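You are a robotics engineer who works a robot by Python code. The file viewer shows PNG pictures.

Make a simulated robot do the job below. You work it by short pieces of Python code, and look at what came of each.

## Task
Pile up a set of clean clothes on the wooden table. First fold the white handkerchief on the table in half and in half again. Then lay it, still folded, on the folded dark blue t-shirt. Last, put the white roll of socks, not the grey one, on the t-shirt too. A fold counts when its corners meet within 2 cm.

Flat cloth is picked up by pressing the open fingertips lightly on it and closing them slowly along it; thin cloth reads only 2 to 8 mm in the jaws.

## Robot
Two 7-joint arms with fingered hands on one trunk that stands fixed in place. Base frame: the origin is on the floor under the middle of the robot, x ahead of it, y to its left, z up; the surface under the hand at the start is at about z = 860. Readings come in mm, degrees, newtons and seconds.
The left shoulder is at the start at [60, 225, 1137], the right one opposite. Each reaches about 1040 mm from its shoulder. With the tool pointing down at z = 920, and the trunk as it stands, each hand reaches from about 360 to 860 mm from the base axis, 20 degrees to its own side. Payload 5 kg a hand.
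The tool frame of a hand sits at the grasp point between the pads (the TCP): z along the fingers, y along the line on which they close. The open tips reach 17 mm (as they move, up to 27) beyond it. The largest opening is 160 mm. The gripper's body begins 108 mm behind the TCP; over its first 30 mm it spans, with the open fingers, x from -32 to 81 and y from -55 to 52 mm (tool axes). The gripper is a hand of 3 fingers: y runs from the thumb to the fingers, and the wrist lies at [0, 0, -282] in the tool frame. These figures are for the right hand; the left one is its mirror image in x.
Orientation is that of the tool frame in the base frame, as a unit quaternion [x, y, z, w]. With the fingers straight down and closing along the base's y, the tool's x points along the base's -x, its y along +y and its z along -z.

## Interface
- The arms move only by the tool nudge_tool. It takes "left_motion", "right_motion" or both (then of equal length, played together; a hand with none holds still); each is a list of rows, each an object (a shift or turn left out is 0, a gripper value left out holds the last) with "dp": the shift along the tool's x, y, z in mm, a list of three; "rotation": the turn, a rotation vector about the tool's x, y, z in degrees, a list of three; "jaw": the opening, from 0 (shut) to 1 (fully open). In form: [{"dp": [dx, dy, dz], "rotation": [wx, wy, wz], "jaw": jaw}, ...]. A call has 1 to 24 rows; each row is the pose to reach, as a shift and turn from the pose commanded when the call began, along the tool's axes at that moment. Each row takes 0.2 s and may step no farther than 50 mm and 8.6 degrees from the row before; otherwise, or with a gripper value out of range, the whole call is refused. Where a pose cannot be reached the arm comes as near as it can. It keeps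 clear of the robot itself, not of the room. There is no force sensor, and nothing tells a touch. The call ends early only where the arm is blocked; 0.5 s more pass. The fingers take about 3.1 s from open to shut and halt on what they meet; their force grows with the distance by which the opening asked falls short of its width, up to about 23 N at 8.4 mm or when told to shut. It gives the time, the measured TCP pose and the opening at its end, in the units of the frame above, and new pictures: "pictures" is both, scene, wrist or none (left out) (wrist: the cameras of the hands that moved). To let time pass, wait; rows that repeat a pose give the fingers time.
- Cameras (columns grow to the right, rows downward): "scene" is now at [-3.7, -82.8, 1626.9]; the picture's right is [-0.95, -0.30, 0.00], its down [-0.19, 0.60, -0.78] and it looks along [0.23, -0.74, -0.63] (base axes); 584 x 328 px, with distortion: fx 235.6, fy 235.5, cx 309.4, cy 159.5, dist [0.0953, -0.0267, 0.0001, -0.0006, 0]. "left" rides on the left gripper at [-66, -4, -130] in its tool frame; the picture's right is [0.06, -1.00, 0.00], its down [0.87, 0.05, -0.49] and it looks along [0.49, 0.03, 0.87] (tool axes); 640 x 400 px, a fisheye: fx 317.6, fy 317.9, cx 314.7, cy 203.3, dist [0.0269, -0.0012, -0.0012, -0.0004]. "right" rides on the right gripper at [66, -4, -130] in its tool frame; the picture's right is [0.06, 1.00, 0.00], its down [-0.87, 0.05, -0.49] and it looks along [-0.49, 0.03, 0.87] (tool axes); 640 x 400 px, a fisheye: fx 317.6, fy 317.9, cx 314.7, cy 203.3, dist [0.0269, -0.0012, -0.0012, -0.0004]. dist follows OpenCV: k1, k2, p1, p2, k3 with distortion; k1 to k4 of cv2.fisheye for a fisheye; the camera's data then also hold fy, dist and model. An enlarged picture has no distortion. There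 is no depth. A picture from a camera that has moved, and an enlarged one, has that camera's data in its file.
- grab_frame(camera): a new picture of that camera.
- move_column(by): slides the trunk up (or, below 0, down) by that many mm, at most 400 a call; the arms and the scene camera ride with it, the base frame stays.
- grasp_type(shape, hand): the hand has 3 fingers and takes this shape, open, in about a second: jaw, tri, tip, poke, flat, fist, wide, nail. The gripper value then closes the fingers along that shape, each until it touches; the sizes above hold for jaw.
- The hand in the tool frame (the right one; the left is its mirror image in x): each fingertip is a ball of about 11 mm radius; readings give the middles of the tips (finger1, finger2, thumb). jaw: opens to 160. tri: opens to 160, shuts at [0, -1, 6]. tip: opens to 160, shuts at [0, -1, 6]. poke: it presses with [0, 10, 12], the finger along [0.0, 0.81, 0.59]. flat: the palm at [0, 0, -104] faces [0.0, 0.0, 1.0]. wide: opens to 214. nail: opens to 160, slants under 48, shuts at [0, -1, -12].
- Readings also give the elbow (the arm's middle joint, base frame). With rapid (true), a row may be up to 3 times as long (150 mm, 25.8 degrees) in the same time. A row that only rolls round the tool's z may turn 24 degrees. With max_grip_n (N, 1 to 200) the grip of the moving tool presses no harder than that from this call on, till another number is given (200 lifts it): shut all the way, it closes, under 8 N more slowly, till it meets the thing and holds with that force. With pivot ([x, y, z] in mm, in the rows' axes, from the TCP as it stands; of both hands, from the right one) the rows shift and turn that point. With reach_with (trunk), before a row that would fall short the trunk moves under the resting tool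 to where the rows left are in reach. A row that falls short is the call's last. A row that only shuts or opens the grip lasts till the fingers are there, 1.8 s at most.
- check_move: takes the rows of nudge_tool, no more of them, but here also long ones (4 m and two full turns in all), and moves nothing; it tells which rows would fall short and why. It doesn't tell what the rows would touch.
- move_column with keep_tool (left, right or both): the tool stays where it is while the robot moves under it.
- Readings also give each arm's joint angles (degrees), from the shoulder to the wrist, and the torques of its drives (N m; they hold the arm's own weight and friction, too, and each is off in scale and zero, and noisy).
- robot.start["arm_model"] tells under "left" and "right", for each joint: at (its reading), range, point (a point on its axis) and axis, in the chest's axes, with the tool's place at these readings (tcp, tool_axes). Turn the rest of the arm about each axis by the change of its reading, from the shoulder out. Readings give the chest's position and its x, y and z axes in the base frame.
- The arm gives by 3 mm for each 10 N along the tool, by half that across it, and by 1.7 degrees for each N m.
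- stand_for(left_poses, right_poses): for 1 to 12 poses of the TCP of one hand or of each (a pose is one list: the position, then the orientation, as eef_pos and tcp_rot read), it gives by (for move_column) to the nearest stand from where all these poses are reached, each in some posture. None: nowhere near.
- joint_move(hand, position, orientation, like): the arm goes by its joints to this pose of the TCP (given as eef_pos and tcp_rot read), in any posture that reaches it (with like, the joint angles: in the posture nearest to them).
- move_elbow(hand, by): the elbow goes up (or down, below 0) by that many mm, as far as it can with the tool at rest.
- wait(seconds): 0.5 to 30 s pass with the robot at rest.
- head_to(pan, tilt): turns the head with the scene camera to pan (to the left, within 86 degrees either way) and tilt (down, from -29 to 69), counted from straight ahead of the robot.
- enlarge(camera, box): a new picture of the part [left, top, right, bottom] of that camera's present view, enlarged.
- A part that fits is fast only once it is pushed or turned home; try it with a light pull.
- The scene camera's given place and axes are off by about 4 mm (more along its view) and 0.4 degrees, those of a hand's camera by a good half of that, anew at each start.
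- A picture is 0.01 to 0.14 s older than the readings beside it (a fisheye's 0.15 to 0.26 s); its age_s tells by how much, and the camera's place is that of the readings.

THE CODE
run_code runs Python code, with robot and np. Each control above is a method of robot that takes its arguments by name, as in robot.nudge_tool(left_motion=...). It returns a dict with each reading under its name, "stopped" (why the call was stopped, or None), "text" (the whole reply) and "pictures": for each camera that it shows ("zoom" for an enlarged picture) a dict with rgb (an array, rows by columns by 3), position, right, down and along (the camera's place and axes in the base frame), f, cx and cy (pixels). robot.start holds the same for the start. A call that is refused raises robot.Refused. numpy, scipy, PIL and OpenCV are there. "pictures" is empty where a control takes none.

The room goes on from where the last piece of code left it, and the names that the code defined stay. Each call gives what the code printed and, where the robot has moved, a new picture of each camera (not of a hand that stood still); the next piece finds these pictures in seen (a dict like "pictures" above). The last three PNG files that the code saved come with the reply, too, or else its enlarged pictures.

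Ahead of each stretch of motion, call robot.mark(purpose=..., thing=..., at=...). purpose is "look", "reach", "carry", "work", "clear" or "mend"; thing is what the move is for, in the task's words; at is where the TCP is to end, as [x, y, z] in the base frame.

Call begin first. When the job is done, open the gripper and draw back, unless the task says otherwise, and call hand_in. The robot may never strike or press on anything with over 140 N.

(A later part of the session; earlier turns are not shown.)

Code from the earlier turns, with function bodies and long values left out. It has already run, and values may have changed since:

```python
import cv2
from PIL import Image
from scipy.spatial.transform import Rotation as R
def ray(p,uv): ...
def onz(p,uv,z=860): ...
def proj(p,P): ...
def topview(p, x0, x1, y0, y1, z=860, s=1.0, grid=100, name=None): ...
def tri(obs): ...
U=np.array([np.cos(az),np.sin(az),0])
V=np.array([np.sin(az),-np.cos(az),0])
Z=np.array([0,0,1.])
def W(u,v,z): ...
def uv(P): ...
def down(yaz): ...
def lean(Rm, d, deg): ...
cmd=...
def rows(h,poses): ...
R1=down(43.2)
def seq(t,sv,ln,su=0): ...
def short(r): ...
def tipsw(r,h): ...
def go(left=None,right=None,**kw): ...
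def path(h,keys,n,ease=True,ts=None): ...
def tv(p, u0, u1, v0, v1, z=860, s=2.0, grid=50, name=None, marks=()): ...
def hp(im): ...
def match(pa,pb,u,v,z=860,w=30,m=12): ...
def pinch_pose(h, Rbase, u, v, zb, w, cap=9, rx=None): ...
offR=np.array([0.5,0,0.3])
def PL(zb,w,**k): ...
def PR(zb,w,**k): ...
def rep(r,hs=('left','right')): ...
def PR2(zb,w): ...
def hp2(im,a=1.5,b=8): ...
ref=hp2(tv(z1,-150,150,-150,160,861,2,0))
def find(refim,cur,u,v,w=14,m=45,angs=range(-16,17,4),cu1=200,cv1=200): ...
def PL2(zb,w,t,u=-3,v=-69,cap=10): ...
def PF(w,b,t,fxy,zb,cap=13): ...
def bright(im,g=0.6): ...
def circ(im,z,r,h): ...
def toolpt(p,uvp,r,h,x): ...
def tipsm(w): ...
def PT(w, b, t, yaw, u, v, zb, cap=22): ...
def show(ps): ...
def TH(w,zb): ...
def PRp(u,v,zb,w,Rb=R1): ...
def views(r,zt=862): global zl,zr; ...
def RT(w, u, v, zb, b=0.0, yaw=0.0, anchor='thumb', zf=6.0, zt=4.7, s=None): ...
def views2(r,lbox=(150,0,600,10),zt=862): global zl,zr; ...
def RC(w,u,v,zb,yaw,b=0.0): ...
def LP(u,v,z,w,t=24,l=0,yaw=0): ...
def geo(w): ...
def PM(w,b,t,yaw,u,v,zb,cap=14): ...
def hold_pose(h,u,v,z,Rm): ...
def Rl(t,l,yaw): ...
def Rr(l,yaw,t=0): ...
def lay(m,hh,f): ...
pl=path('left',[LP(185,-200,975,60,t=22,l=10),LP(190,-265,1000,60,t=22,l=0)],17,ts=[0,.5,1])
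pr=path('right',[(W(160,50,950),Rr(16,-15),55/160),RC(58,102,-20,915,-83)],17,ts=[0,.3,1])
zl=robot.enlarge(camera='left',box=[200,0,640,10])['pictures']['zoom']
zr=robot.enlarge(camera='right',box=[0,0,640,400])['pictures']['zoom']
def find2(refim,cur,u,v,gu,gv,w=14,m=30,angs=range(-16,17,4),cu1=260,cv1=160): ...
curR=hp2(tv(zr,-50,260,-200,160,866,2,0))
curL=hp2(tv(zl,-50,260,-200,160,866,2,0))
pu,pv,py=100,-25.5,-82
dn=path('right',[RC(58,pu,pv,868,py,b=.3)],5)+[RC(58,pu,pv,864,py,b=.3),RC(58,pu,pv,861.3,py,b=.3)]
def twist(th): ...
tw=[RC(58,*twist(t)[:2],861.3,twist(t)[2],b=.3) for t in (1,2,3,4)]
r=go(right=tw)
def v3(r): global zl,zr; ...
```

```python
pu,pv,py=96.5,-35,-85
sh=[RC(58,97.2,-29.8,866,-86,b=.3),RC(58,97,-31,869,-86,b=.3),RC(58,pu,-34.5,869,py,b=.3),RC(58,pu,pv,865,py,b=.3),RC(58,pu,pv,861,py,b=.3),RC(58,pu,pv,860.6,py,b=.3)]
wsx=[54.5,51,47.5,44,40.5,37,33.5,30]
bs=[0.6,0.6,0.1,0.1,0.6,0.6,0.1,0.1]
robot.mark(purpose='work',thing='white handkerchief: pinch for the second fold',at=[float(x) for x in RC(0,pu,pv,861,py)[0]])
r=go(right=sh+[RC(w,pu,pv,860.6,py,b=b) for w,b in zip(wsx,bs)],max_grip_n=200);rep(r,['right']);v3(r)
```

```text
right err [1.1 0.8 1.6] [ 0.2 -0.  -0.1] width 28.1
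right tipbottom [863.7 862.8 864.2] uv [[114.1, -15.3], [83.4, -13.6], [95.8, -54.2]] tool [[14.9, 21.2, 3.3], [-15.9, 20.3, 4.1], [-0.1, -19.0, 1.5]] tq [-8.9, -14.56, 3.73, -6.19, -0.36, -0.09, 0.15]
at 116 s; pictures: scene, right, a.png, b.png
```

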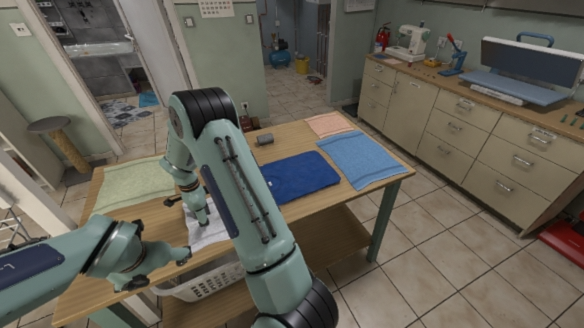

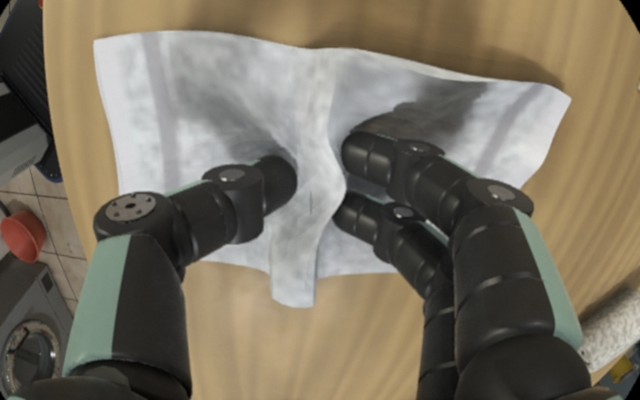

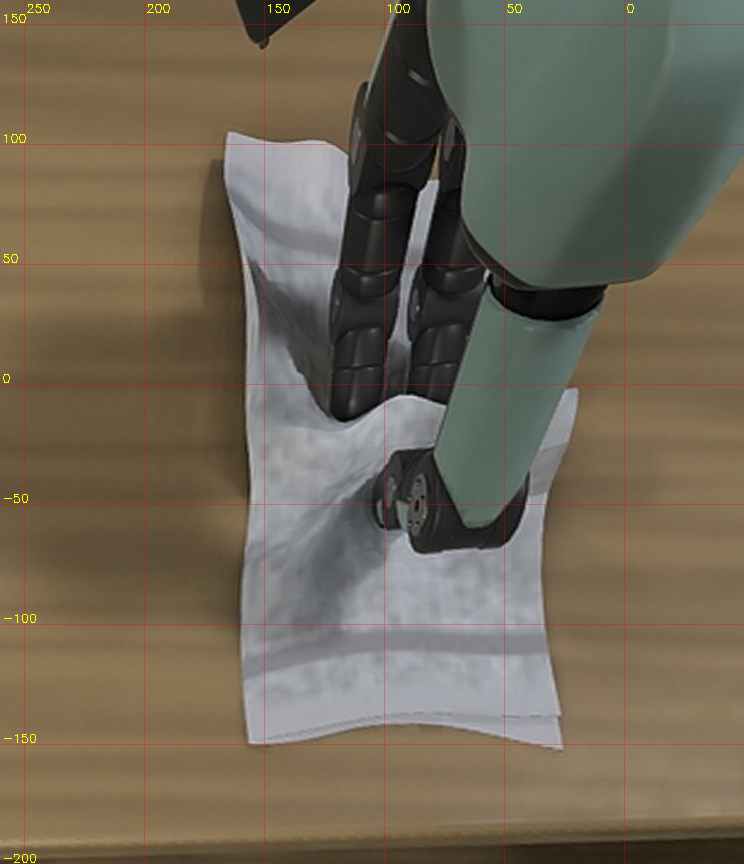

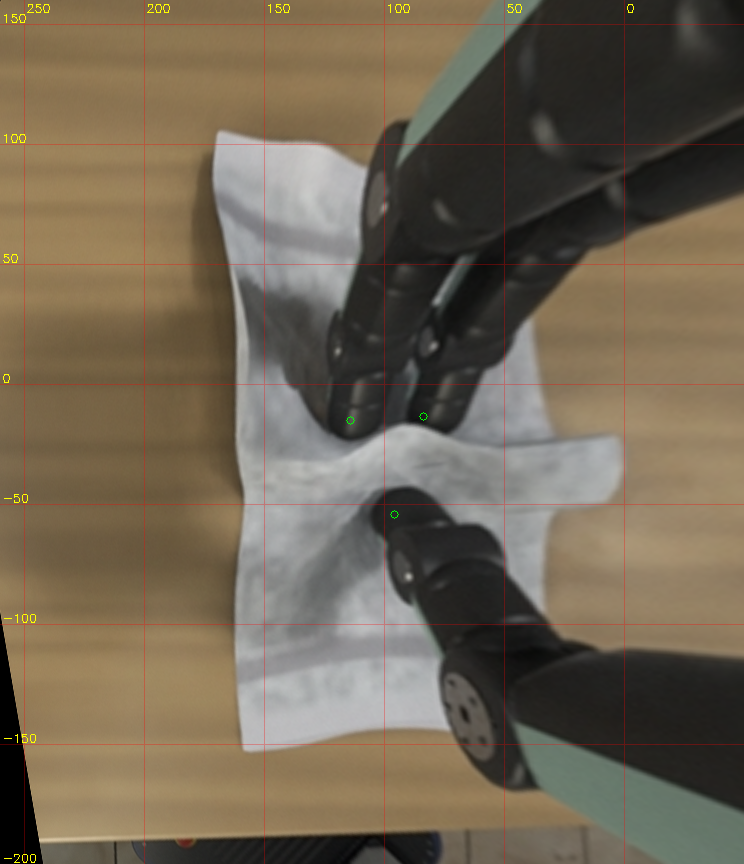

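```python
wsx=[26,22.5,19,15.5,12,8.5,5,0,0]
r=go(right=[RC(w,pu,pv,861.3,py,b=.3) for w in wsx],max_grip_n=10);rep(r,['right']);v3(r)
zb=robot.enlarge(camera='right',box=[200,70,440,330])['pictures']['zoom'];Image.fromarray(zb['rgb']).save('c.png')
```

```text
right err [ 2.1 -1.1  3.5] [ 0.1 -0.3 -0.2] width 10.9
right tipbottom [864.3 864.2 864. ] uv [[113.0, -22.2], [83.0, -18.6], [95.6, -44.4]] tool [[15.1, 12.2, 4.0], [-15.1, 13.3, 4.0], [-0.4, -11.3, 2.5]] tq [-7.77, -13.41, 2.5, -5.47, -0.32, 0.11, 0.05]
at 119 s; pictures: scene, right, a.png, b.png, c.png
```

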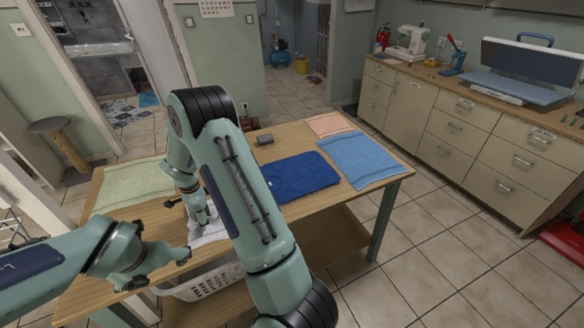

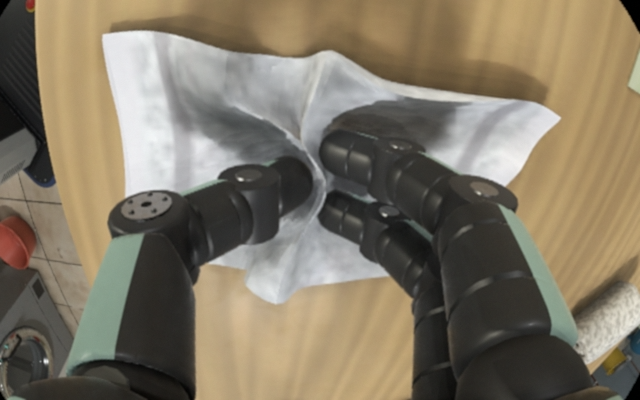

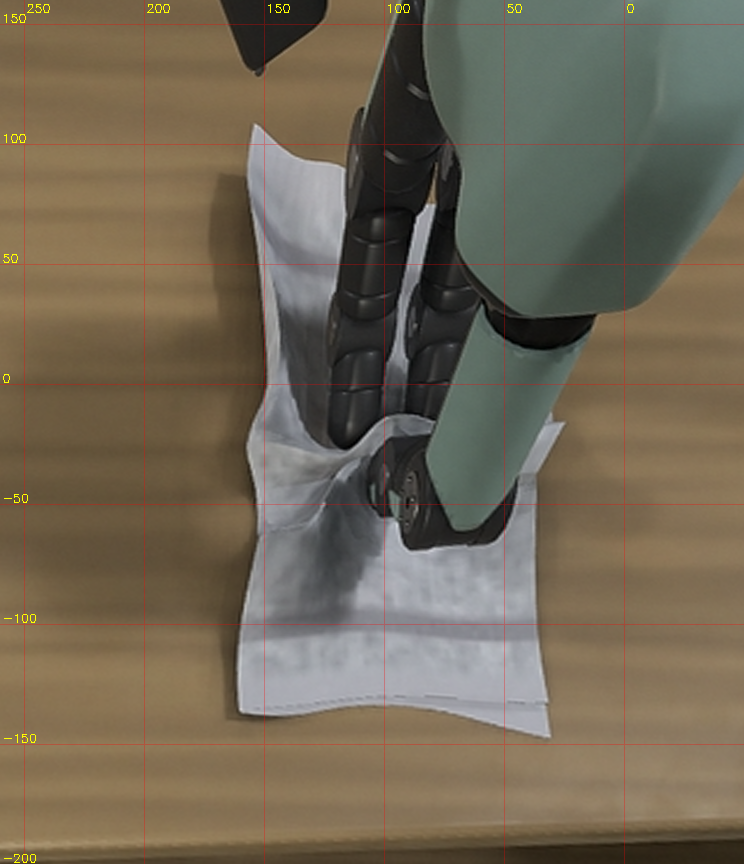

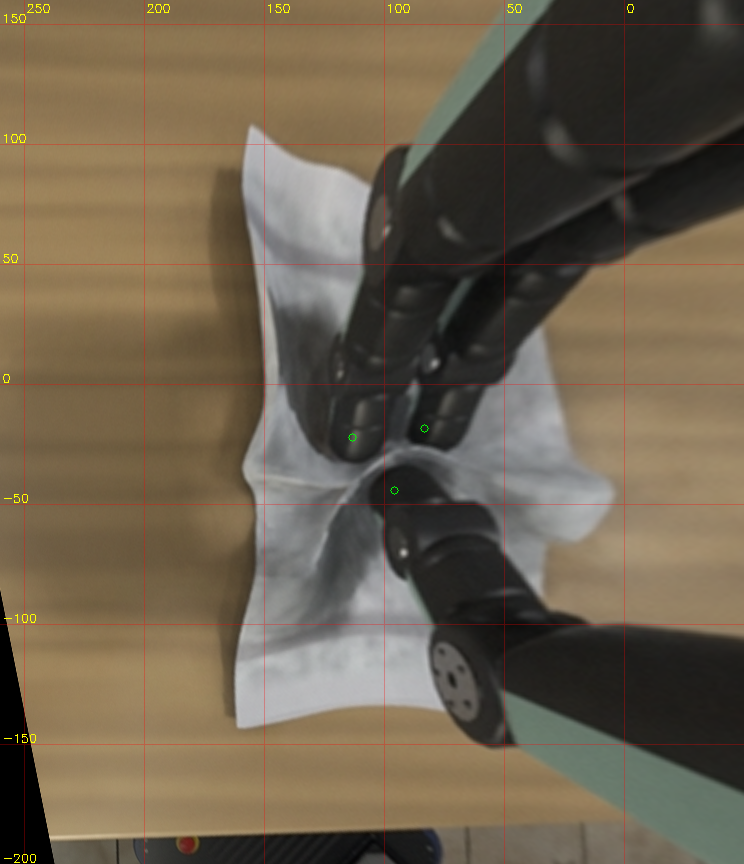

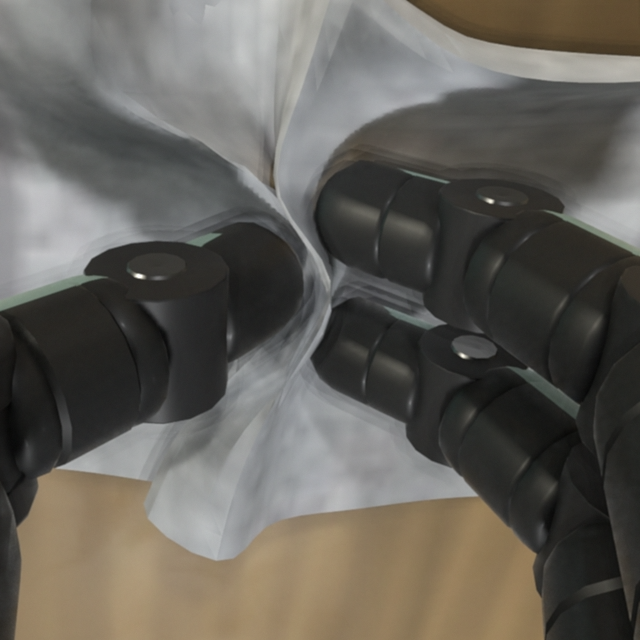

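```python
def HR(u,v,z,l,yaw,w=0):
    Ry=R.from_rotvec([0,0,np.radians(yaw)]);Rm=Ry*R1
    if l: Rm=lean(Rm,Ry.apply(U),l)   # l>0 leans toward the fingers' side
    return (W(u,v,z)-Rm.apply([0,0,3.5])-offR,Rm,w/160)
pR,RRr,_=cmd['right']
pre=[(pR+Z*d,RRr,0.) for d in (3,5,6)]
save=list(cmd['right']);cmd['right']=list(pre[-1])
pr=pre+path('right',[HR(97,-32,920,0,-85),HR(99,-12,970,0,-85),HR(101,15,1000,0,-85)],13)
cmd['right']=save
robot.mark(purpose='work',thing='white handkerchief: second fold',at=[float(x) for x in pr[-1][0]])
r=go(right=pr,max_grip_n=12);rep(r,['right'])
zl=robot.enlarge(camera='left',box=[250,0,560,10])['pictures']['zoom']
zl=robot.enlarge(camera='left',box=[150,0,640,10])['pictures']['zoom']
zs=robot.enlarge(camera='scene',box=[150,150,260,260])['pictures']['zoom']
```

```text
right max step 14.3 1.1
right err [-0.7 -0.1  0.3] [ 0.1  0.3 -0.2] width 3.8
right tipbottom [987.5 987.4 989.4] uv [[116.5, 21.9], [85.5, 24.5], [99.3, 4.8]] tool [[15.7, 9.0, 4.9], [-15.4, 9.0, 5.1], [0.0, -9.4, 3.1]] tq [-9.81, -15.58, 3.82, -9.17, -0.37, 0.3, 0.13]
at 123 s; pictures: scene, right, 201_zoom.png, 202_zoom.png, 203_zoom.png
```

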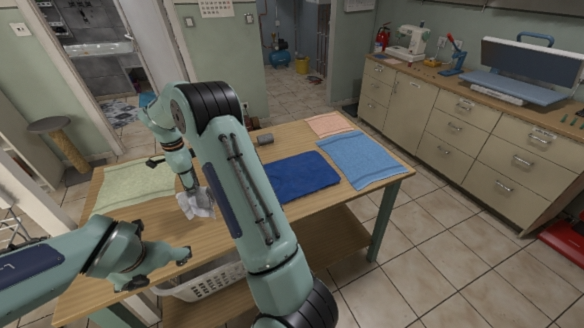

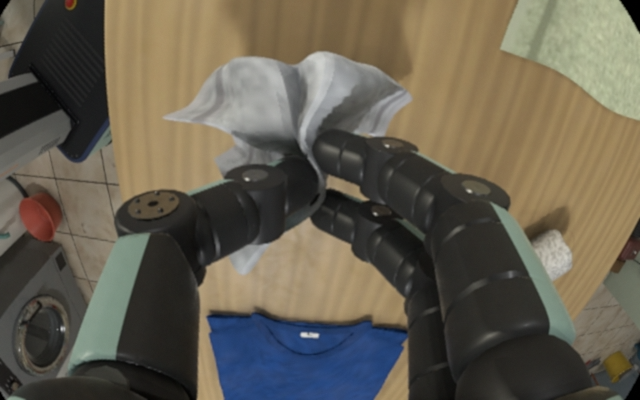

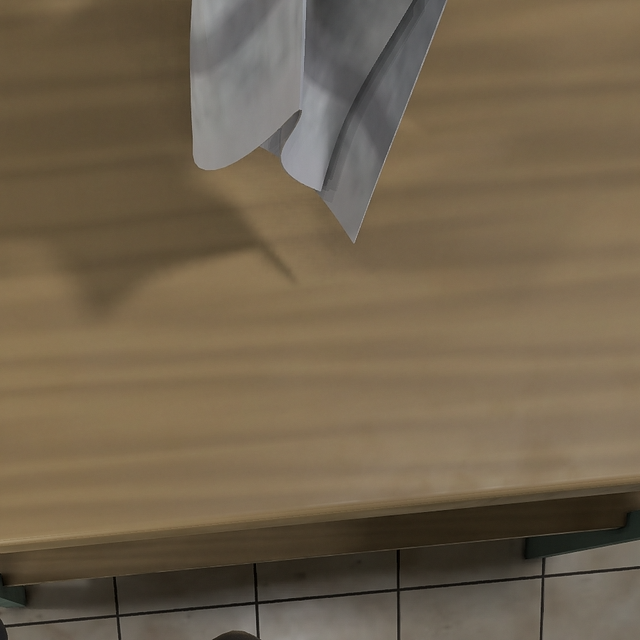

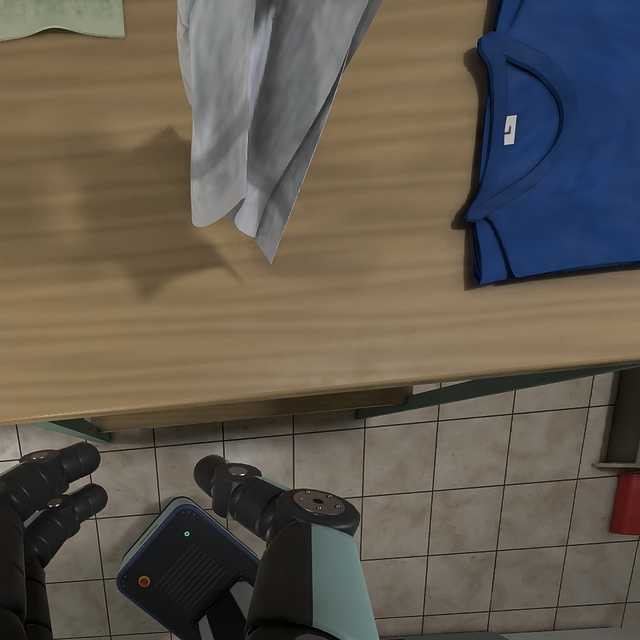

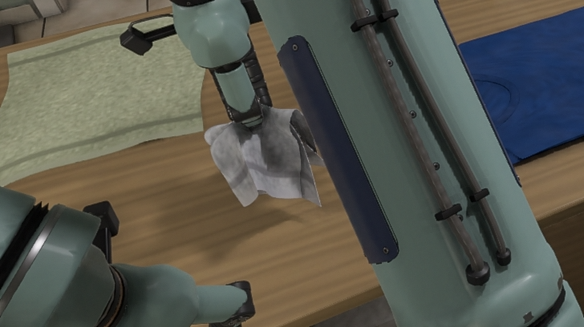

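```python
p1=path('right',[HR(125,17,1000,0,-40),HR(132,20,992,0,0)],14)
save=list(cmd['right']);cmd['right']=list(p1[-1])
LAY2=[(30,116,.05),(70,106,.15),(110,95,.35),(150,75,.6),(185,50,.85),(208,30,1),(222,22,1)]
p2=path('right',[HR(132-m,20,860+hh,-24*f,0) for m,hh,f in LAY2],17)
cmd['right']=save
c=robot.check_move(right_motion=rows('right',p1[::2]+p2))['text'];print(c)
if c.startswith('every'):
    robot.mark(purpose='work',thing='white handkerchief: second fold',at=[float(x) for x in p2[-1][0]])
    r=go(right=p1);r=go(right=p2);rep(r,['right'])
    zl=robot.enlarge(camera='left',box=[250,0,640,10])['pictures']['zoom']
    zr=robot.enlarge(camera='right',box=[0,0,640,400])['pictures']['zoom']
    tv(zl,-160,160,-120,160,z=865,s=2.6,name='a.png');tv(zr,-160,160,-120,160,z=865,s=2.6,name='b.png',marks=uv(tipsw(r,'right')))
```

```text
right max step 4.0 8.0
right max step 19.6 2.6
every row is in reach
right fingertips at the last pose, as now bent (base frame): [[443.0, -656.0, 884.0], [463.0, -678.0, 884.0], [440.0, -679.0, 878.0]]
right err [ 1.2 -0.  -0.5] [0. 0. 0.] width 3.7
right err [ 2.5 -1.2  1.6] [ 0.2 -0.2  0. ] width 3.8
right tipbottom [874.7 874.2 870.6] uv [[-80.6, 6.5], [-79.6, 37.7], [-97.9, 22.0]] tool [[15.7, 9.0, 4.9], [-15.5, 9.7, 5.8], [0.2, -8.5, 1.5]] tq [-4.8, -18.16, 5.24, -6.05, 0.02, 0.37, 0.1]
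at 131 s; pictures: scene, right, a.png, b.png
```

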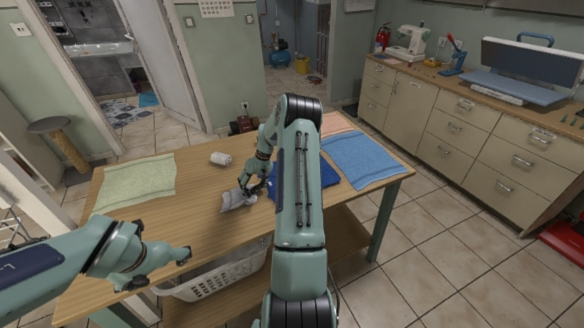

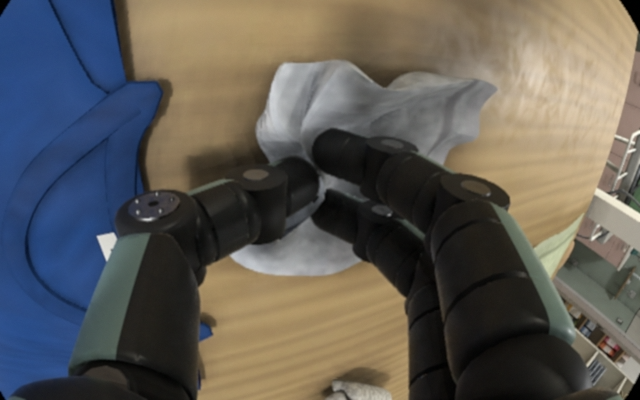

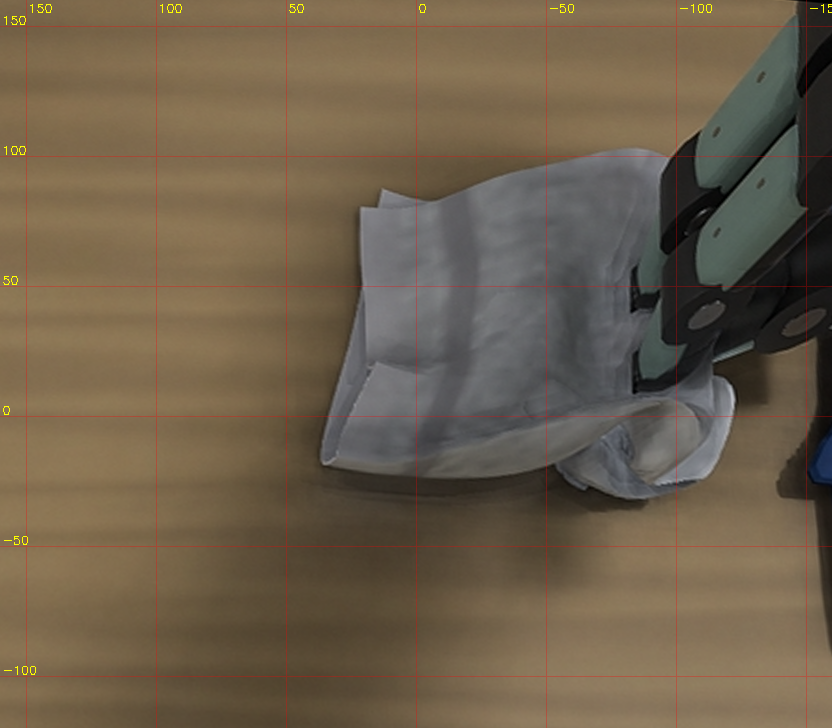

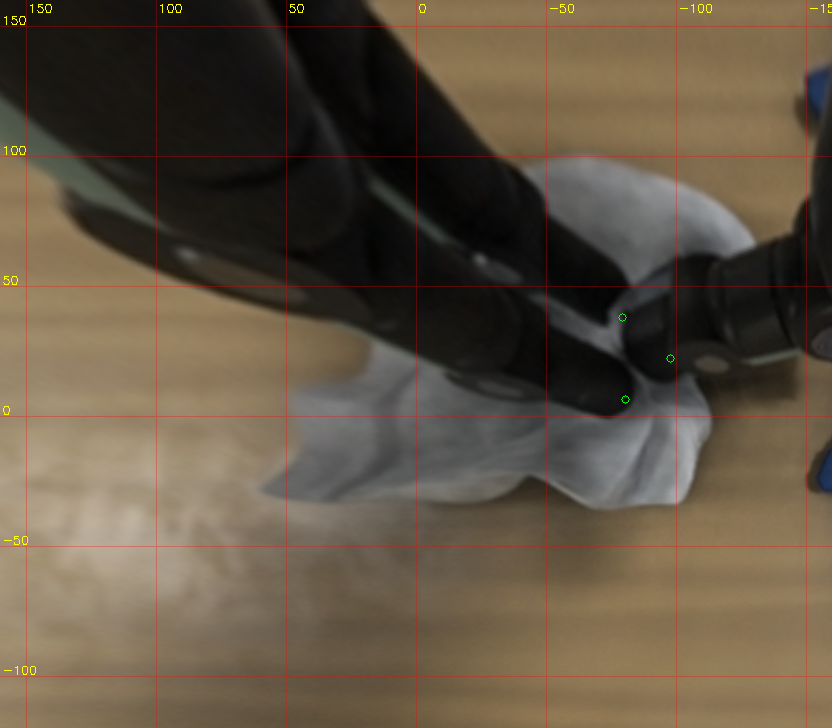

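```python
zs=robot.enlarge(camera='scene',box=[205,170,285,225])['pictures']['zoom']
q=proj(seen['left'] if 'left' in seen else robot.grab_frame(camera='left')['pictures']['left'],[W(-40,20,870)]);print(q)
Image.fromarray(bright(zs['rgb'],0.8)).save('a.png')
im=zl['rgb'];qq=proj(zl,[W(60,130,870),W(-160,-70,870),W(-160,130,900),W(60,-70,870)]);print(qq)
x0,y0=np.maximum(qq.min(0),0).astype(int);x1,y1=qq.max(0).astype(int)
Image.fromarray(bright(cv2.resize(im[y0:y1,x0:x1],None,fx=2.5,fy=2.5,interpolation=cv2.INTER_CUBIC),0.8)).save('b.png')
zb=robot.enlarge(camera='right',box=[210,40,510,290])['pictures']['zoom'];Image.fromarray(bright(zb['rgb'],0.8)).save('c.png')
```

```text
[[501.77418789 -74.26779581]]
[[196.80243678  64.29537841]
 [443.13600514 311.01615902]
 [539.29578632 -48.79418202]
 [195.32644607 331.52997776]]
at 131 s; pictures: a.png, b.png, c.png
```

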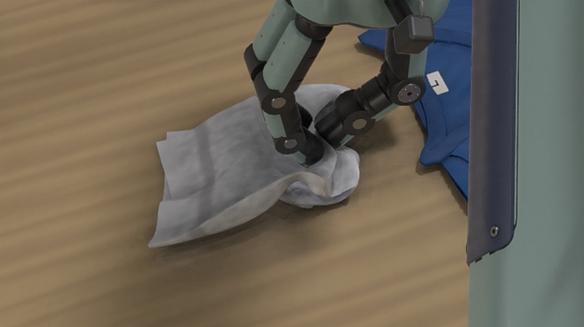

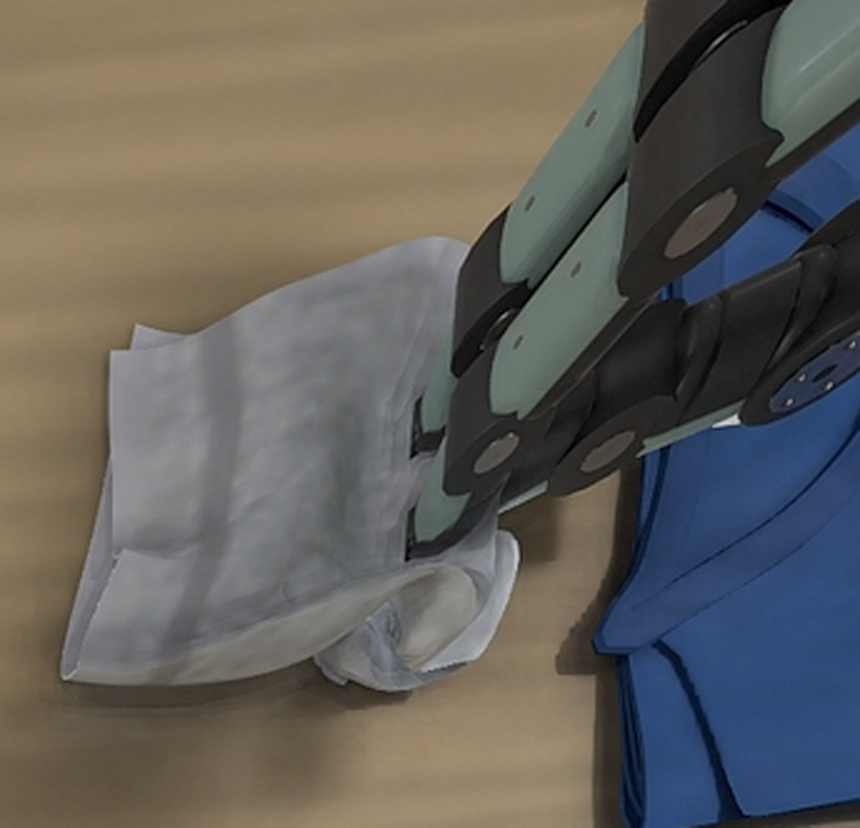

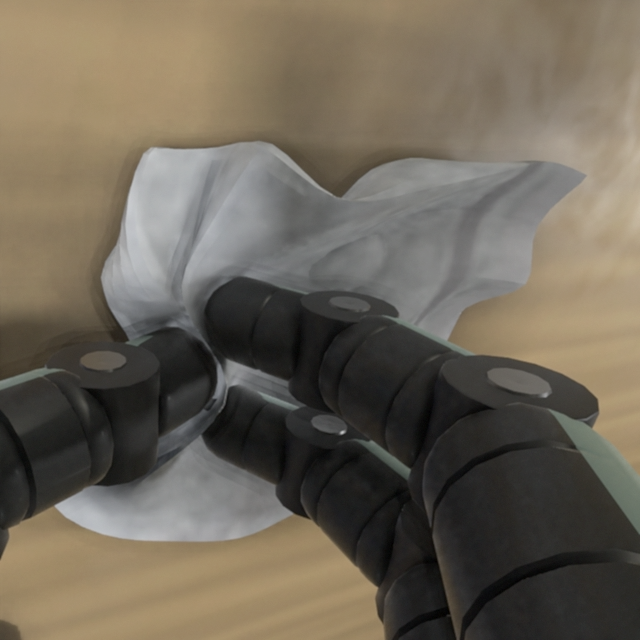

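```python
p1=path('right',[HR(-85,20,940,-5,0),HR(-85,20,1000,42,0)],13,ts=[0,.38,1])
c=robot.check_move(right_motion=rows('right',p1))['text'];print(c)
if c.startswith('every'):
    robot.mark(purpose='mend',thing='white handkerchief: lower half curled, lay the second fold again',at=[float(x) for x in p1[-1][0]])
    r=go(right=p1);rep(r,['right'])
    zs=robot.enlarge(camera='scene',box=[195,135,305,215])['pictures']['zoom']
    zl=robot.enlarge(camera='left',box=[330,0,640,10])['pictures']['zoom']
    zl=robot.enlarge(camera='left',box=[100,0,640,10])['pictures']['zoom']
```

```text
right max step 13.2 7.7
every row is in reach
right fingertips at the last pose, as now bent (base frame): [[444.0, -655.0, 993.0], [465.0, -676.0, 992.0], [447.0, -673.0, 1006.0]]
right err [-0.3  0.  -0. ] [ 0.2 -0.  -0.1] width 3.4
right tipbottom [981.7 981.6 995. ] uv [[-79.8, 3.7], [-79.3, 33.6], [-91.9, 19.4]] tool [[15.7, 9.0, 4.9], [-14.2, 9.4, 4.6], [0.0, -8.9, 3.0]] tq [-10.08, -16.07, 2.01, -8.03, -1.75, 0.59, -0.02]
at 135 s; pictures: scene, right, 215_zoom.png, 216_zoom.png, 217_zoom.png
```

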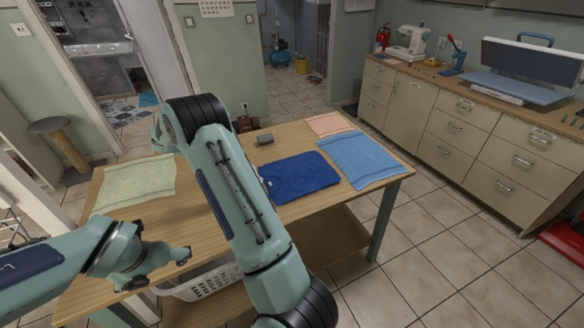

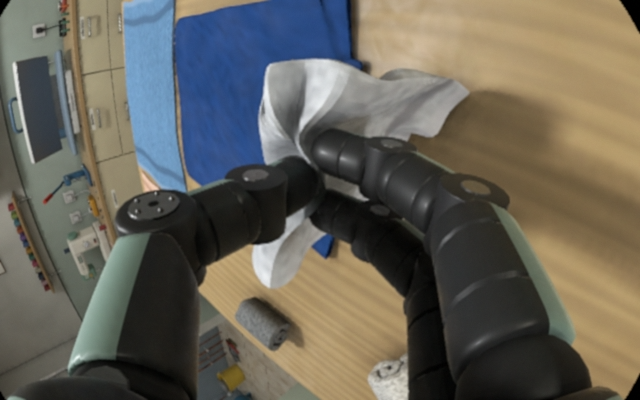

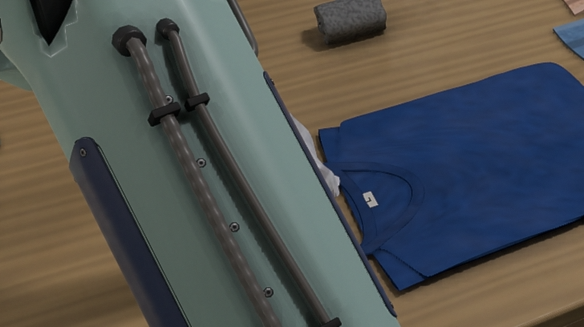

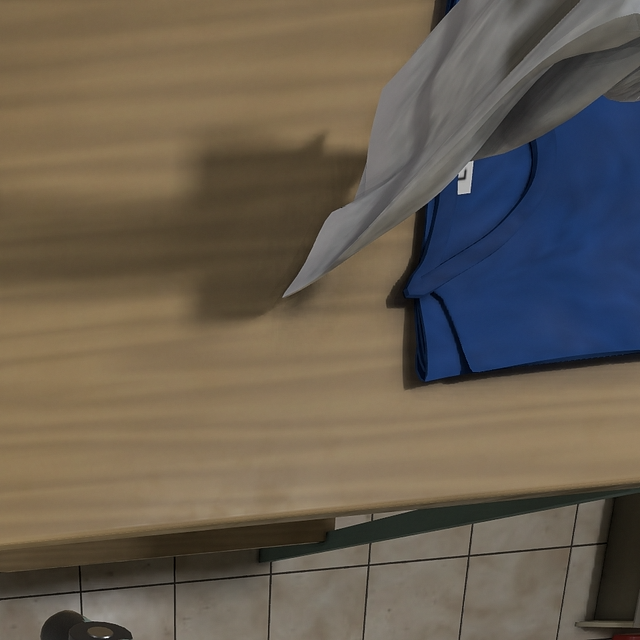

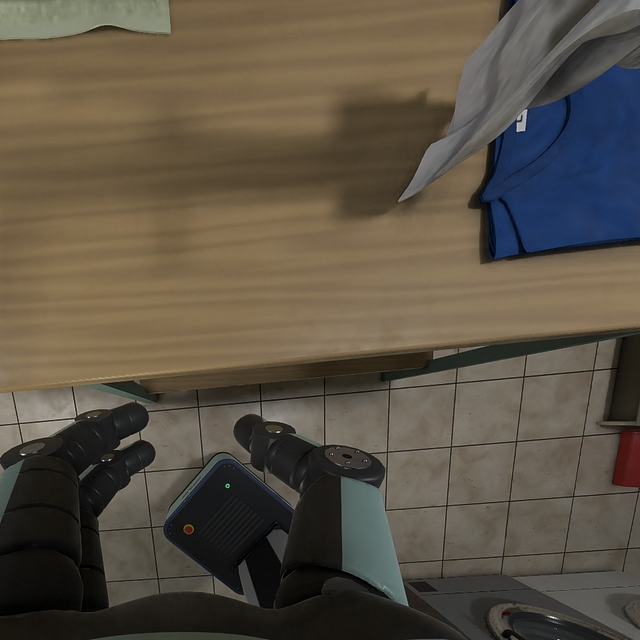

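```python
za=robot.enlarge(camera='left',box=[0,0,640,4])['pictures']['zoom']
print(proj(za,[W(-85,20,1000),W(-85,20,900)]),za['f'])
zb=robot.enlarge(camera='right',box=[220,30,490,300])['pictures']['zoom'];Image.fromarray(bright(zb['rgb'],0.8)).save('c.png')
Image.fromarray(bright(za['rgb'],0.8)).save('a.png')
print(robot.start['pictures']['scene']['position'])
```

```text
[[ 691.12170618 -120.55090484]
 [ 511.63468097   84.76608618]] 149.2
[  -3.7  -82.8 1626.9]
at 135 s; pictures: c.png, a.png
```

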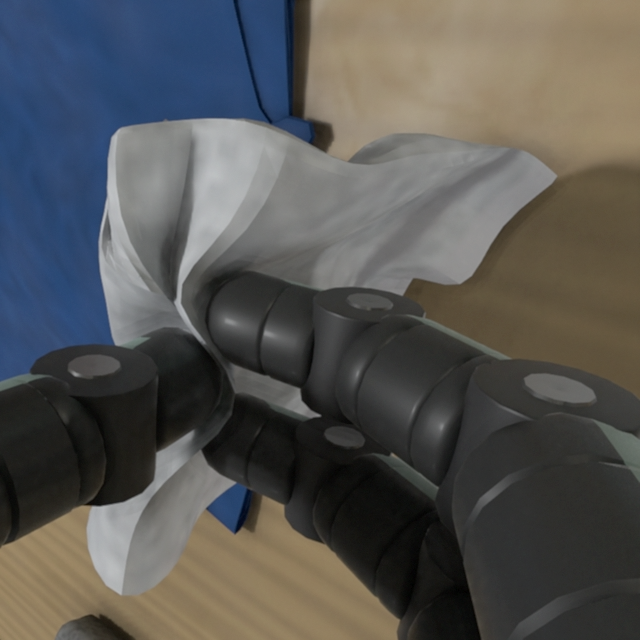

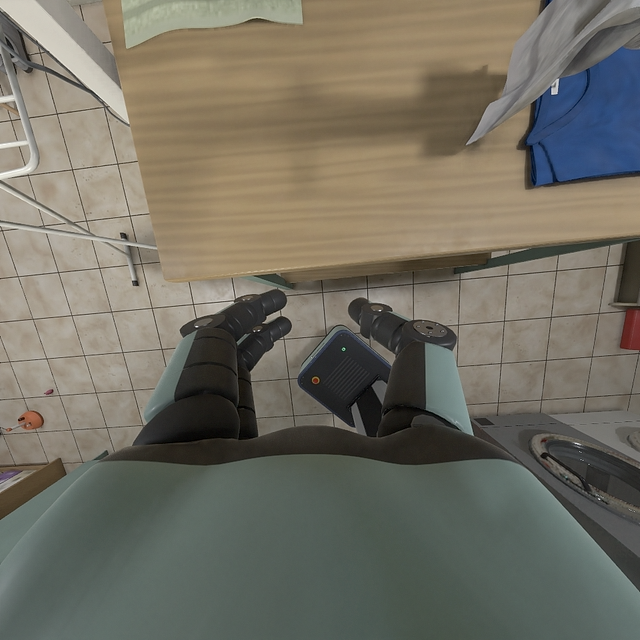

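```python
robot.mark(purpose='look',thing='white handkerchief',at=[float(x) for x in cmd['right'][0]])
h=robot.head_to(pan=-86,tilt=39);p=h['pictures']['scene'];print(p['position'])
q=proj(p,[W(-100,20,950)])[0];print(q)
zs=robot.enlarge(camera='scene',box=[int(q[0]-55),int(q[1]-32),int(q[0]+55),int(q[1]+32)])['pictures']['zoom']
```

```text
[ -23.8  -86.8 1626.8]
[198.11737911 194.79128927]
at 136 s; pictures: scene, 222_zoom.png
```

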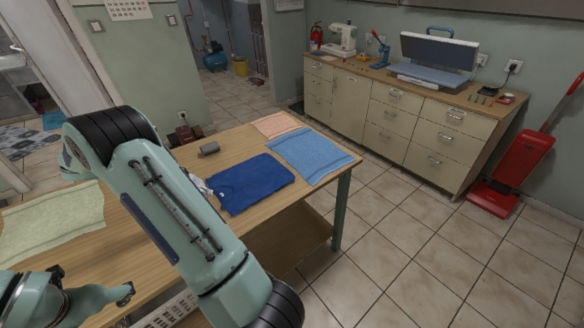

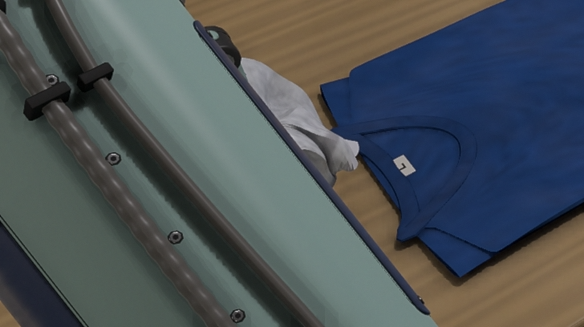

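```python
pl=path('left',[LP(-90,-175,955,60,t=58)],12)
c=robot.check_move(left_motion=rows('left',pl))['text'];print(c)
if c.startswith('every'):
    robot.mark(purpose='mend',thing='white handkerchief: curled half',at=[float(x) for x in pl[-1][0]])
    r=go(pl);rep(r)
    g=robot.grab_frame(camera='left')['pictures']['left'];q=proj(g,[W(-90,10,1000),W(-90,10,870)]);print(q)
    zl=robot.enlarge(camera='left',box=[160,0,470,40])['pictures']['zoom']
```

```text
left max step 32.6 3.9
left hand would fall short: row 8, 9, 10, 11, 12 (row 8: the arm would meet the other arm; short by 21.0 mm and 3.0 degrees; another posture of the arm reaches the last pose; with reach_with the robot looks for a place from which the rows are in reach)
left fingertips at the last pose, as now bent (base frame): [[348.0, -510.0, 967.0], [337.0, -499.0, 941.0], [283.0, -560.0, 954.0]]
at 136 s; pictures: scene
```

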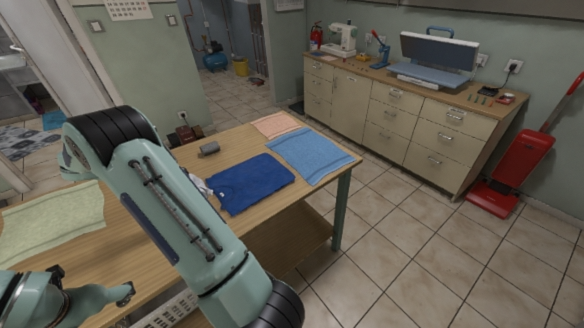

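```python
for u,v,z,t,yw_ in [(-60,-150,925,45,0),(-20,-170,930,50,-15),(20,-170,940,50,-25),(60,-190,950,50,-35),(100,-200,960,50,-40),(-60,-120,905,55,-10),(0,-130,905,60,-25)]:
    pl=[LP(u,v,z,60,t=t,yaw=yw_)]
    cam=pl[0][0]+pl[0][1].apply([-66,-4,-130])
    print(u,v,z,t,yw_,uv(cam),cam[2].round(),robot.check_move(left_motion=rows('left',pl))['text'].split('\nleft fingertips')[0][:130])
print(uv(r['right_elbow']),r['right_elbow'],uv([60,-225,0]))
```

```text
-60 -150 925 45 0 [ -63.3 -198.1] 1066.0 every row is in reach
-20 -170 930 50 -15 [  -7.3 -229.3] 1066.0 every row is in reach
20 -170 940 50 -25 [  42.9 -226.3] 1076.0 every row is in reach
60 -190 950 50 -35 [  92.4 -241.6] 1086.0 every row is in reach
100 -200 960 50 -40 [ 136.9 -248.6] 1096.0 every row is in reach
-60 -120 905 55 -10 [ -50.6 -191.6] 1035.0 every row is in reach
0 -130 905 60 -25 [  32.6 -207.1] 1029.0 every row is in reach
[   2.1 -268.9] [315.9, -399.3, 1392.5] [ -65.2 -571.2]
at 136 s; pictures: scene
```

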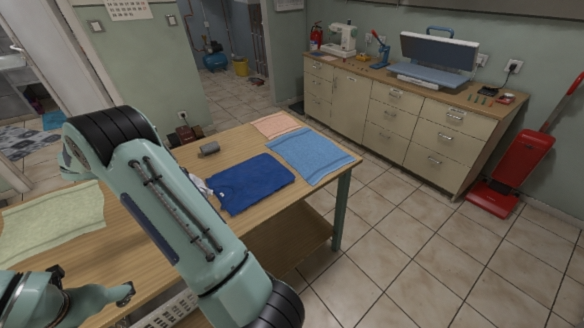

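```python
pl=path('left',[LP(-60,-130,915,60,t=55,yaw=-10)],12)
c=robot.check_move(left_motion=rows('left',pl))['text'];print(c)
if c.startswith('every'):
    robot.mark(purpose='mend',thing='white handkerchief: curled half',at=[float(x) for x in pl[-1][0]])
    r=go(pl);rep(r)
    g=robot.grab_frame(camera='left')['pictures']['left'];q=proj(g,[W(-90,10,1000),W(-90,10,870)]);print(q)
    zl=robot.enlarge(camera='left',box=[180,0,480,20])['pictures']['zoom']
```

```text
left max step 32.4 3.8
every row is in reach
left fingertips at the last pose, as now bent (base frame): [[404.0, -529.0, 926.0], [395.0, -515.0, 902.0], [331.0, -566.0, 914.0]]
left err [-0.8  0.2  0.6] [ 0.2 -0.   0.3] width 59.2
left tipbottom [915.1 890.9 903.5] uv [[-21.6, -114.3], [-19.2, -131.2], [-101.0, -137.5]] tool [[-14.6, 40.2, 5.9], [15.1, 39.7, 5.9], [0.2, -42.0, 4.7]] tq [-3.52, -26.73, 8.37, -7.85, -1.39, -0.33, -0.19]
right tipbottom [981.2 981.  994.5] uv [[-80.2, 3.7], [-79.7, 33.6], [-92.2, 19.5]] tool [[15.7, 9.0, 4.9], [-14.2, 9.4, 4.6], [0.0, -8.9, 3.0]] tq [-9.88, -16.14, 1.97, -7.74, -1.59, 0.56, 0.1]
[[309.62135273 -92.56500465]
 [319.3949582   62.40084677]]
at 140 s; pictures: scene, left, 237_zoom.png
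```

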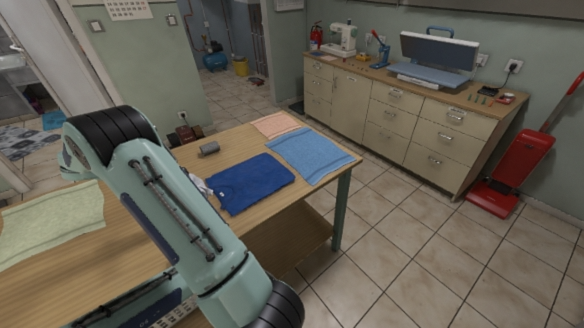

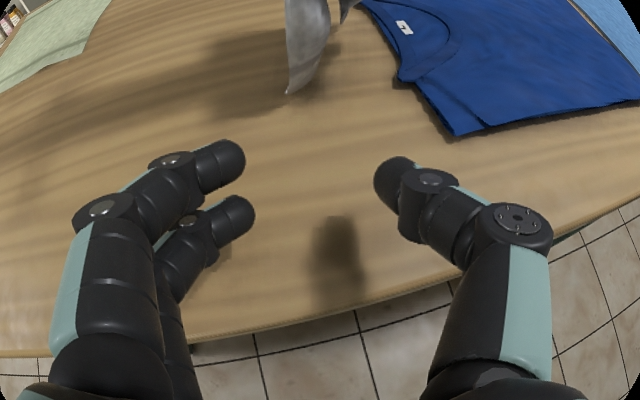

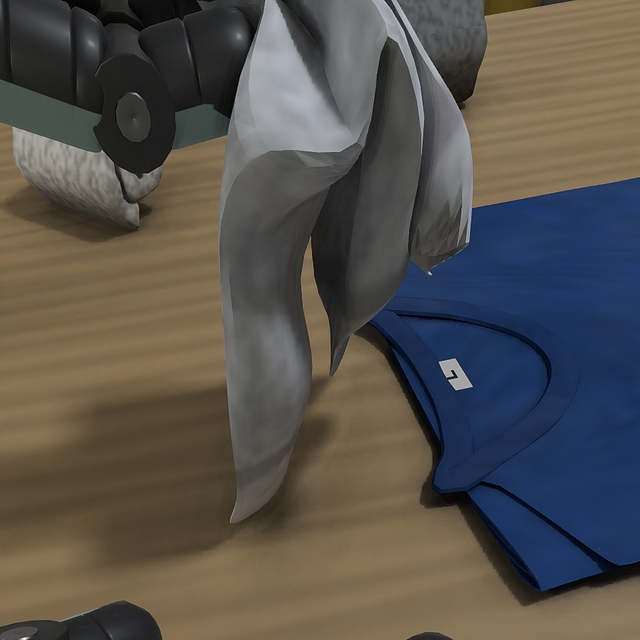

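```python
zl_side=zl
za=robot.enlarge(camera='left',box=[285,0,425,2])['pictures']['zoom'];Image.fromarray(bright(za['rgb'],0.7)).save('a.png')
zs2=robot.enlarge(camera='scene',box=[180,165,235,200])['pictures']['zoom'];Image.fromarray(bright(zs2['rgb'],0.8)).save('b.png')
print(tri([(zl_side,(440,262)),(zs,(352,160))]),tri([(zl_side,(333,375)),(zs,(333,183))]))
for px in [(440,262),(333,375),(232,523)]:
    d=ray(zl_side,px)[0];o=zl_side['position']
    print(px,[(v,uv(o+d*t).tolist(),(o+d*t)[2].round()) for v in (-40,0,40,80) for t in [(v-uv(o)[1])/(d@V)]])
```

```text
(array([ 394.1, -692.3,  946.2]), [1.0, 1.0]) (array([ 458.4, -745.9,  857. ]), [2.0, 2.0])
(440, 262) [(-40, [-125.1, -40.0], np.float64(965.0)), (0, [-143.3, 0.0], np.float64(944.0)), (40, [-161.5, 40.0], np.float64(924.0)), (80, [-179.7, 80.0], np.float64(904.0))]
(333, 375) [(-40, [-96.0, -40.0], np.float64(939.0)), (0, [-107.0, 0.0], np.float64(912.0)), (40, [-118.1, 40.0], np.float64(886.0)), (80, [-129.1, 80.0], np.float64(859.0))]
(232, 523) [(-40, [-56.6, -40.0], np.float64(887.0)), (0, [-57.9, 0.0], np.float64(848.0)), (40, [-59.2, 40.0], np.float64(808.0)), (80, [-60.5, 80.0], np.float64(769.0))]
at 140 s; pictures: a.png, b.png
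```

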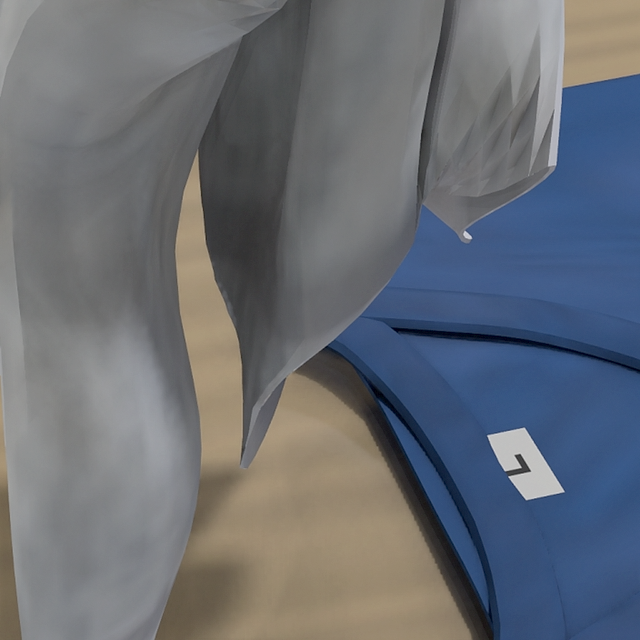

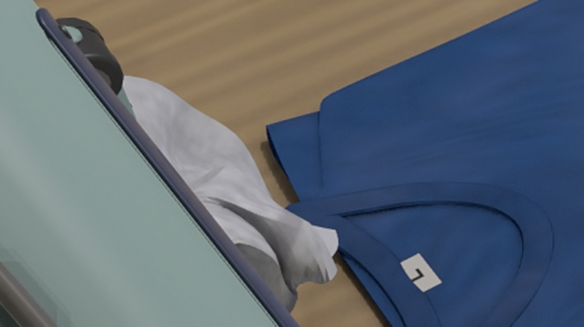

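```python
pr=path('right',[HR(70,45,1015,5,-90)],16)
pl=path('left',[LP(70,-135,925,60,t=58,yaw=0)],16)
c=robot.check_move(left_motion=rows('left',pl),right_motion=rows('right',pr))['text'];print(c)
if c.startswith('every'):
    robot.mark(purpose='mend',thing='white handkerchief: kinked half',at=[float(x) for x in pr[-1][0]])
    r=go(pl,pr);rep(r)
    zl=robot.enlarge(camera='left',box=[170,0,470,20])['pictures']['zoom']
    p=robot.grab_frame(camera='scene')['pictures']['scene'];q=proj(p,[W(70,30,960)])[0];print(q)
    zs=robot.enlarge(camera='scene',box=[int(q[0]-55),int(q[1]-32),int(q[0]+55),int(q[1]+32)])['pictures']['zoom']
```

```text
right max step 12.8 7.9
left max step 10.7 0.9
every row is in reach
left fingertips at the last pose, as now bent (base frame): [[492.0, -430.0, 937.0], [481.0, -418.0, 911.0], [426.0, -479.0, 924.0]]
right fingertips at the last pose, as now bent (base frame): [[597.0, -578.0, 1013.0], [575.0, -599.0, 1013.0], [575.0, -576.0, 1016.0]]
left err [-1.6 -0.5  0.7] [ 0.2  0.3 -0.2] width 59.2
right err [0.2 0.4 0.3] [-0.1  0.1 -0.1] width 3.4
left tipbottom [925.4 900.3 913.7] uv [[109.4, -126.4], [108.9, -142.2], [27.2, -135.6]] tool [[-14.6, 40.2, 5.9], [15.1, 39.7, 5.9], [0.2, -42.0, 4.7]] tq [-5.0, -25.09, 10.19, -6.89, -1.49, -0.11, -0.23]
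right tipbottom [1001.8 1002.1 1005.3] uv [[85.7, 53.4], [55.8, 53.8], [70.0, 35.7]] tool [[15.7, 9.0, 4.9], [-14.2, 9.4, 4.6], [0.0, -8.9, 3.0]] tq [-9.7, -18.06, 3.91, -8.92, -0.03, 0.25, 0.05]
[143.21330576 215.45289287]
at 144 s; pictures: scene, right, left, 243_zoom.png, 245_zoom.png
```

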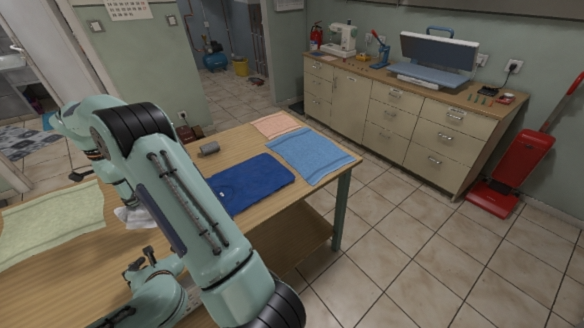

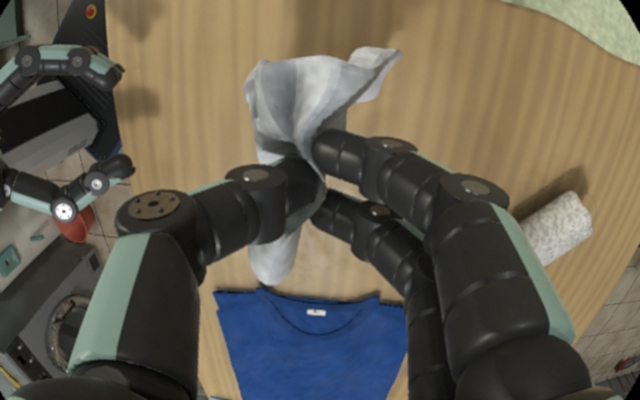

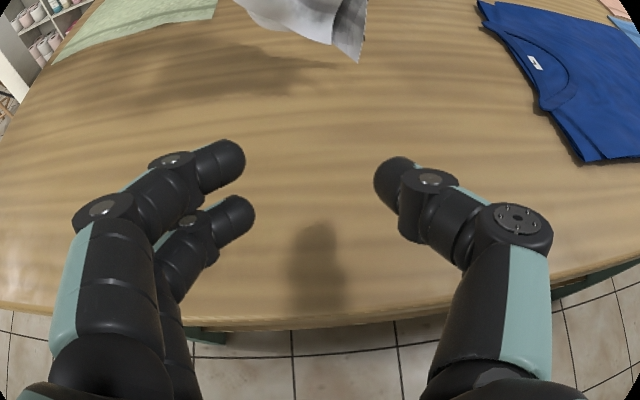

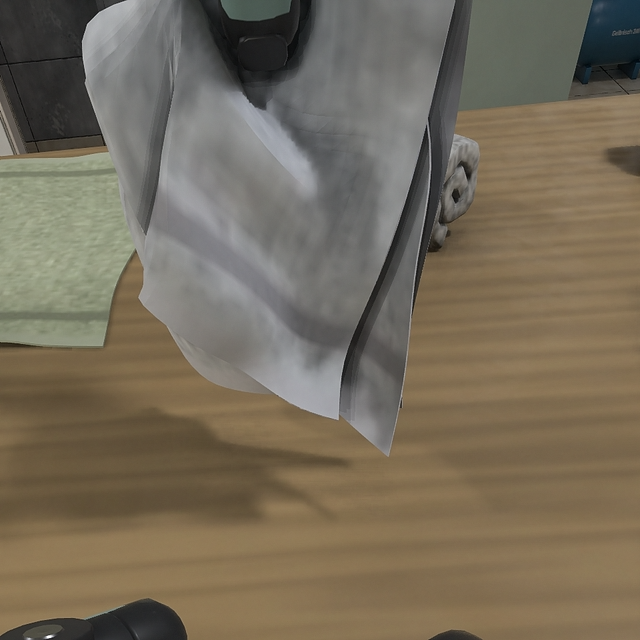

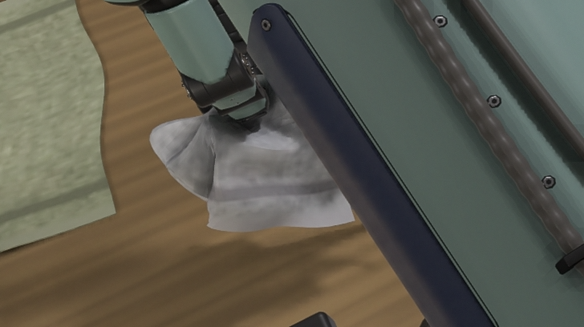

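```python
def T2(*obs):
    X,res=tri(list(obs));return uv(X).tolist(),X[2],res,round(float(np.linalg.norm(X-W(70,45,1015))),0)
print('E1',T2((zl,(140,300)),(zs,(209,227))))
print('D',T2((zl,(340,418)),(zs,(353,221))))
print('kink',T2((zl,(86,40)),(zs,(151,140))))
print('pleat low',T2((zl,(146,236)),(zs,(211,201))))
zr=robot.enlarge(camera='right',box=[200,20,440,290])['pictures']['zoom']
za=robot.enlarge(camera='left',box=[100,0,500,4])['pictures']['zoom']
```

```text
E1 ([122.2, 13.7], np.float64(953.1), [0.5, 0.5], 87.0)
D ([51.8, 0.8], np.float64(911.7), [1.6, 1.6], 114.0)
kink ([126.3, 52.8], np.float64(1006.6), [0.4, 0.4], 57.0)
pleat low ([114.2, 16.0], np.float64(970.5), [1.1, 1.1], 69.0)
at 144 s; pictures: 247_zoom.png, 248_zoom.png
```

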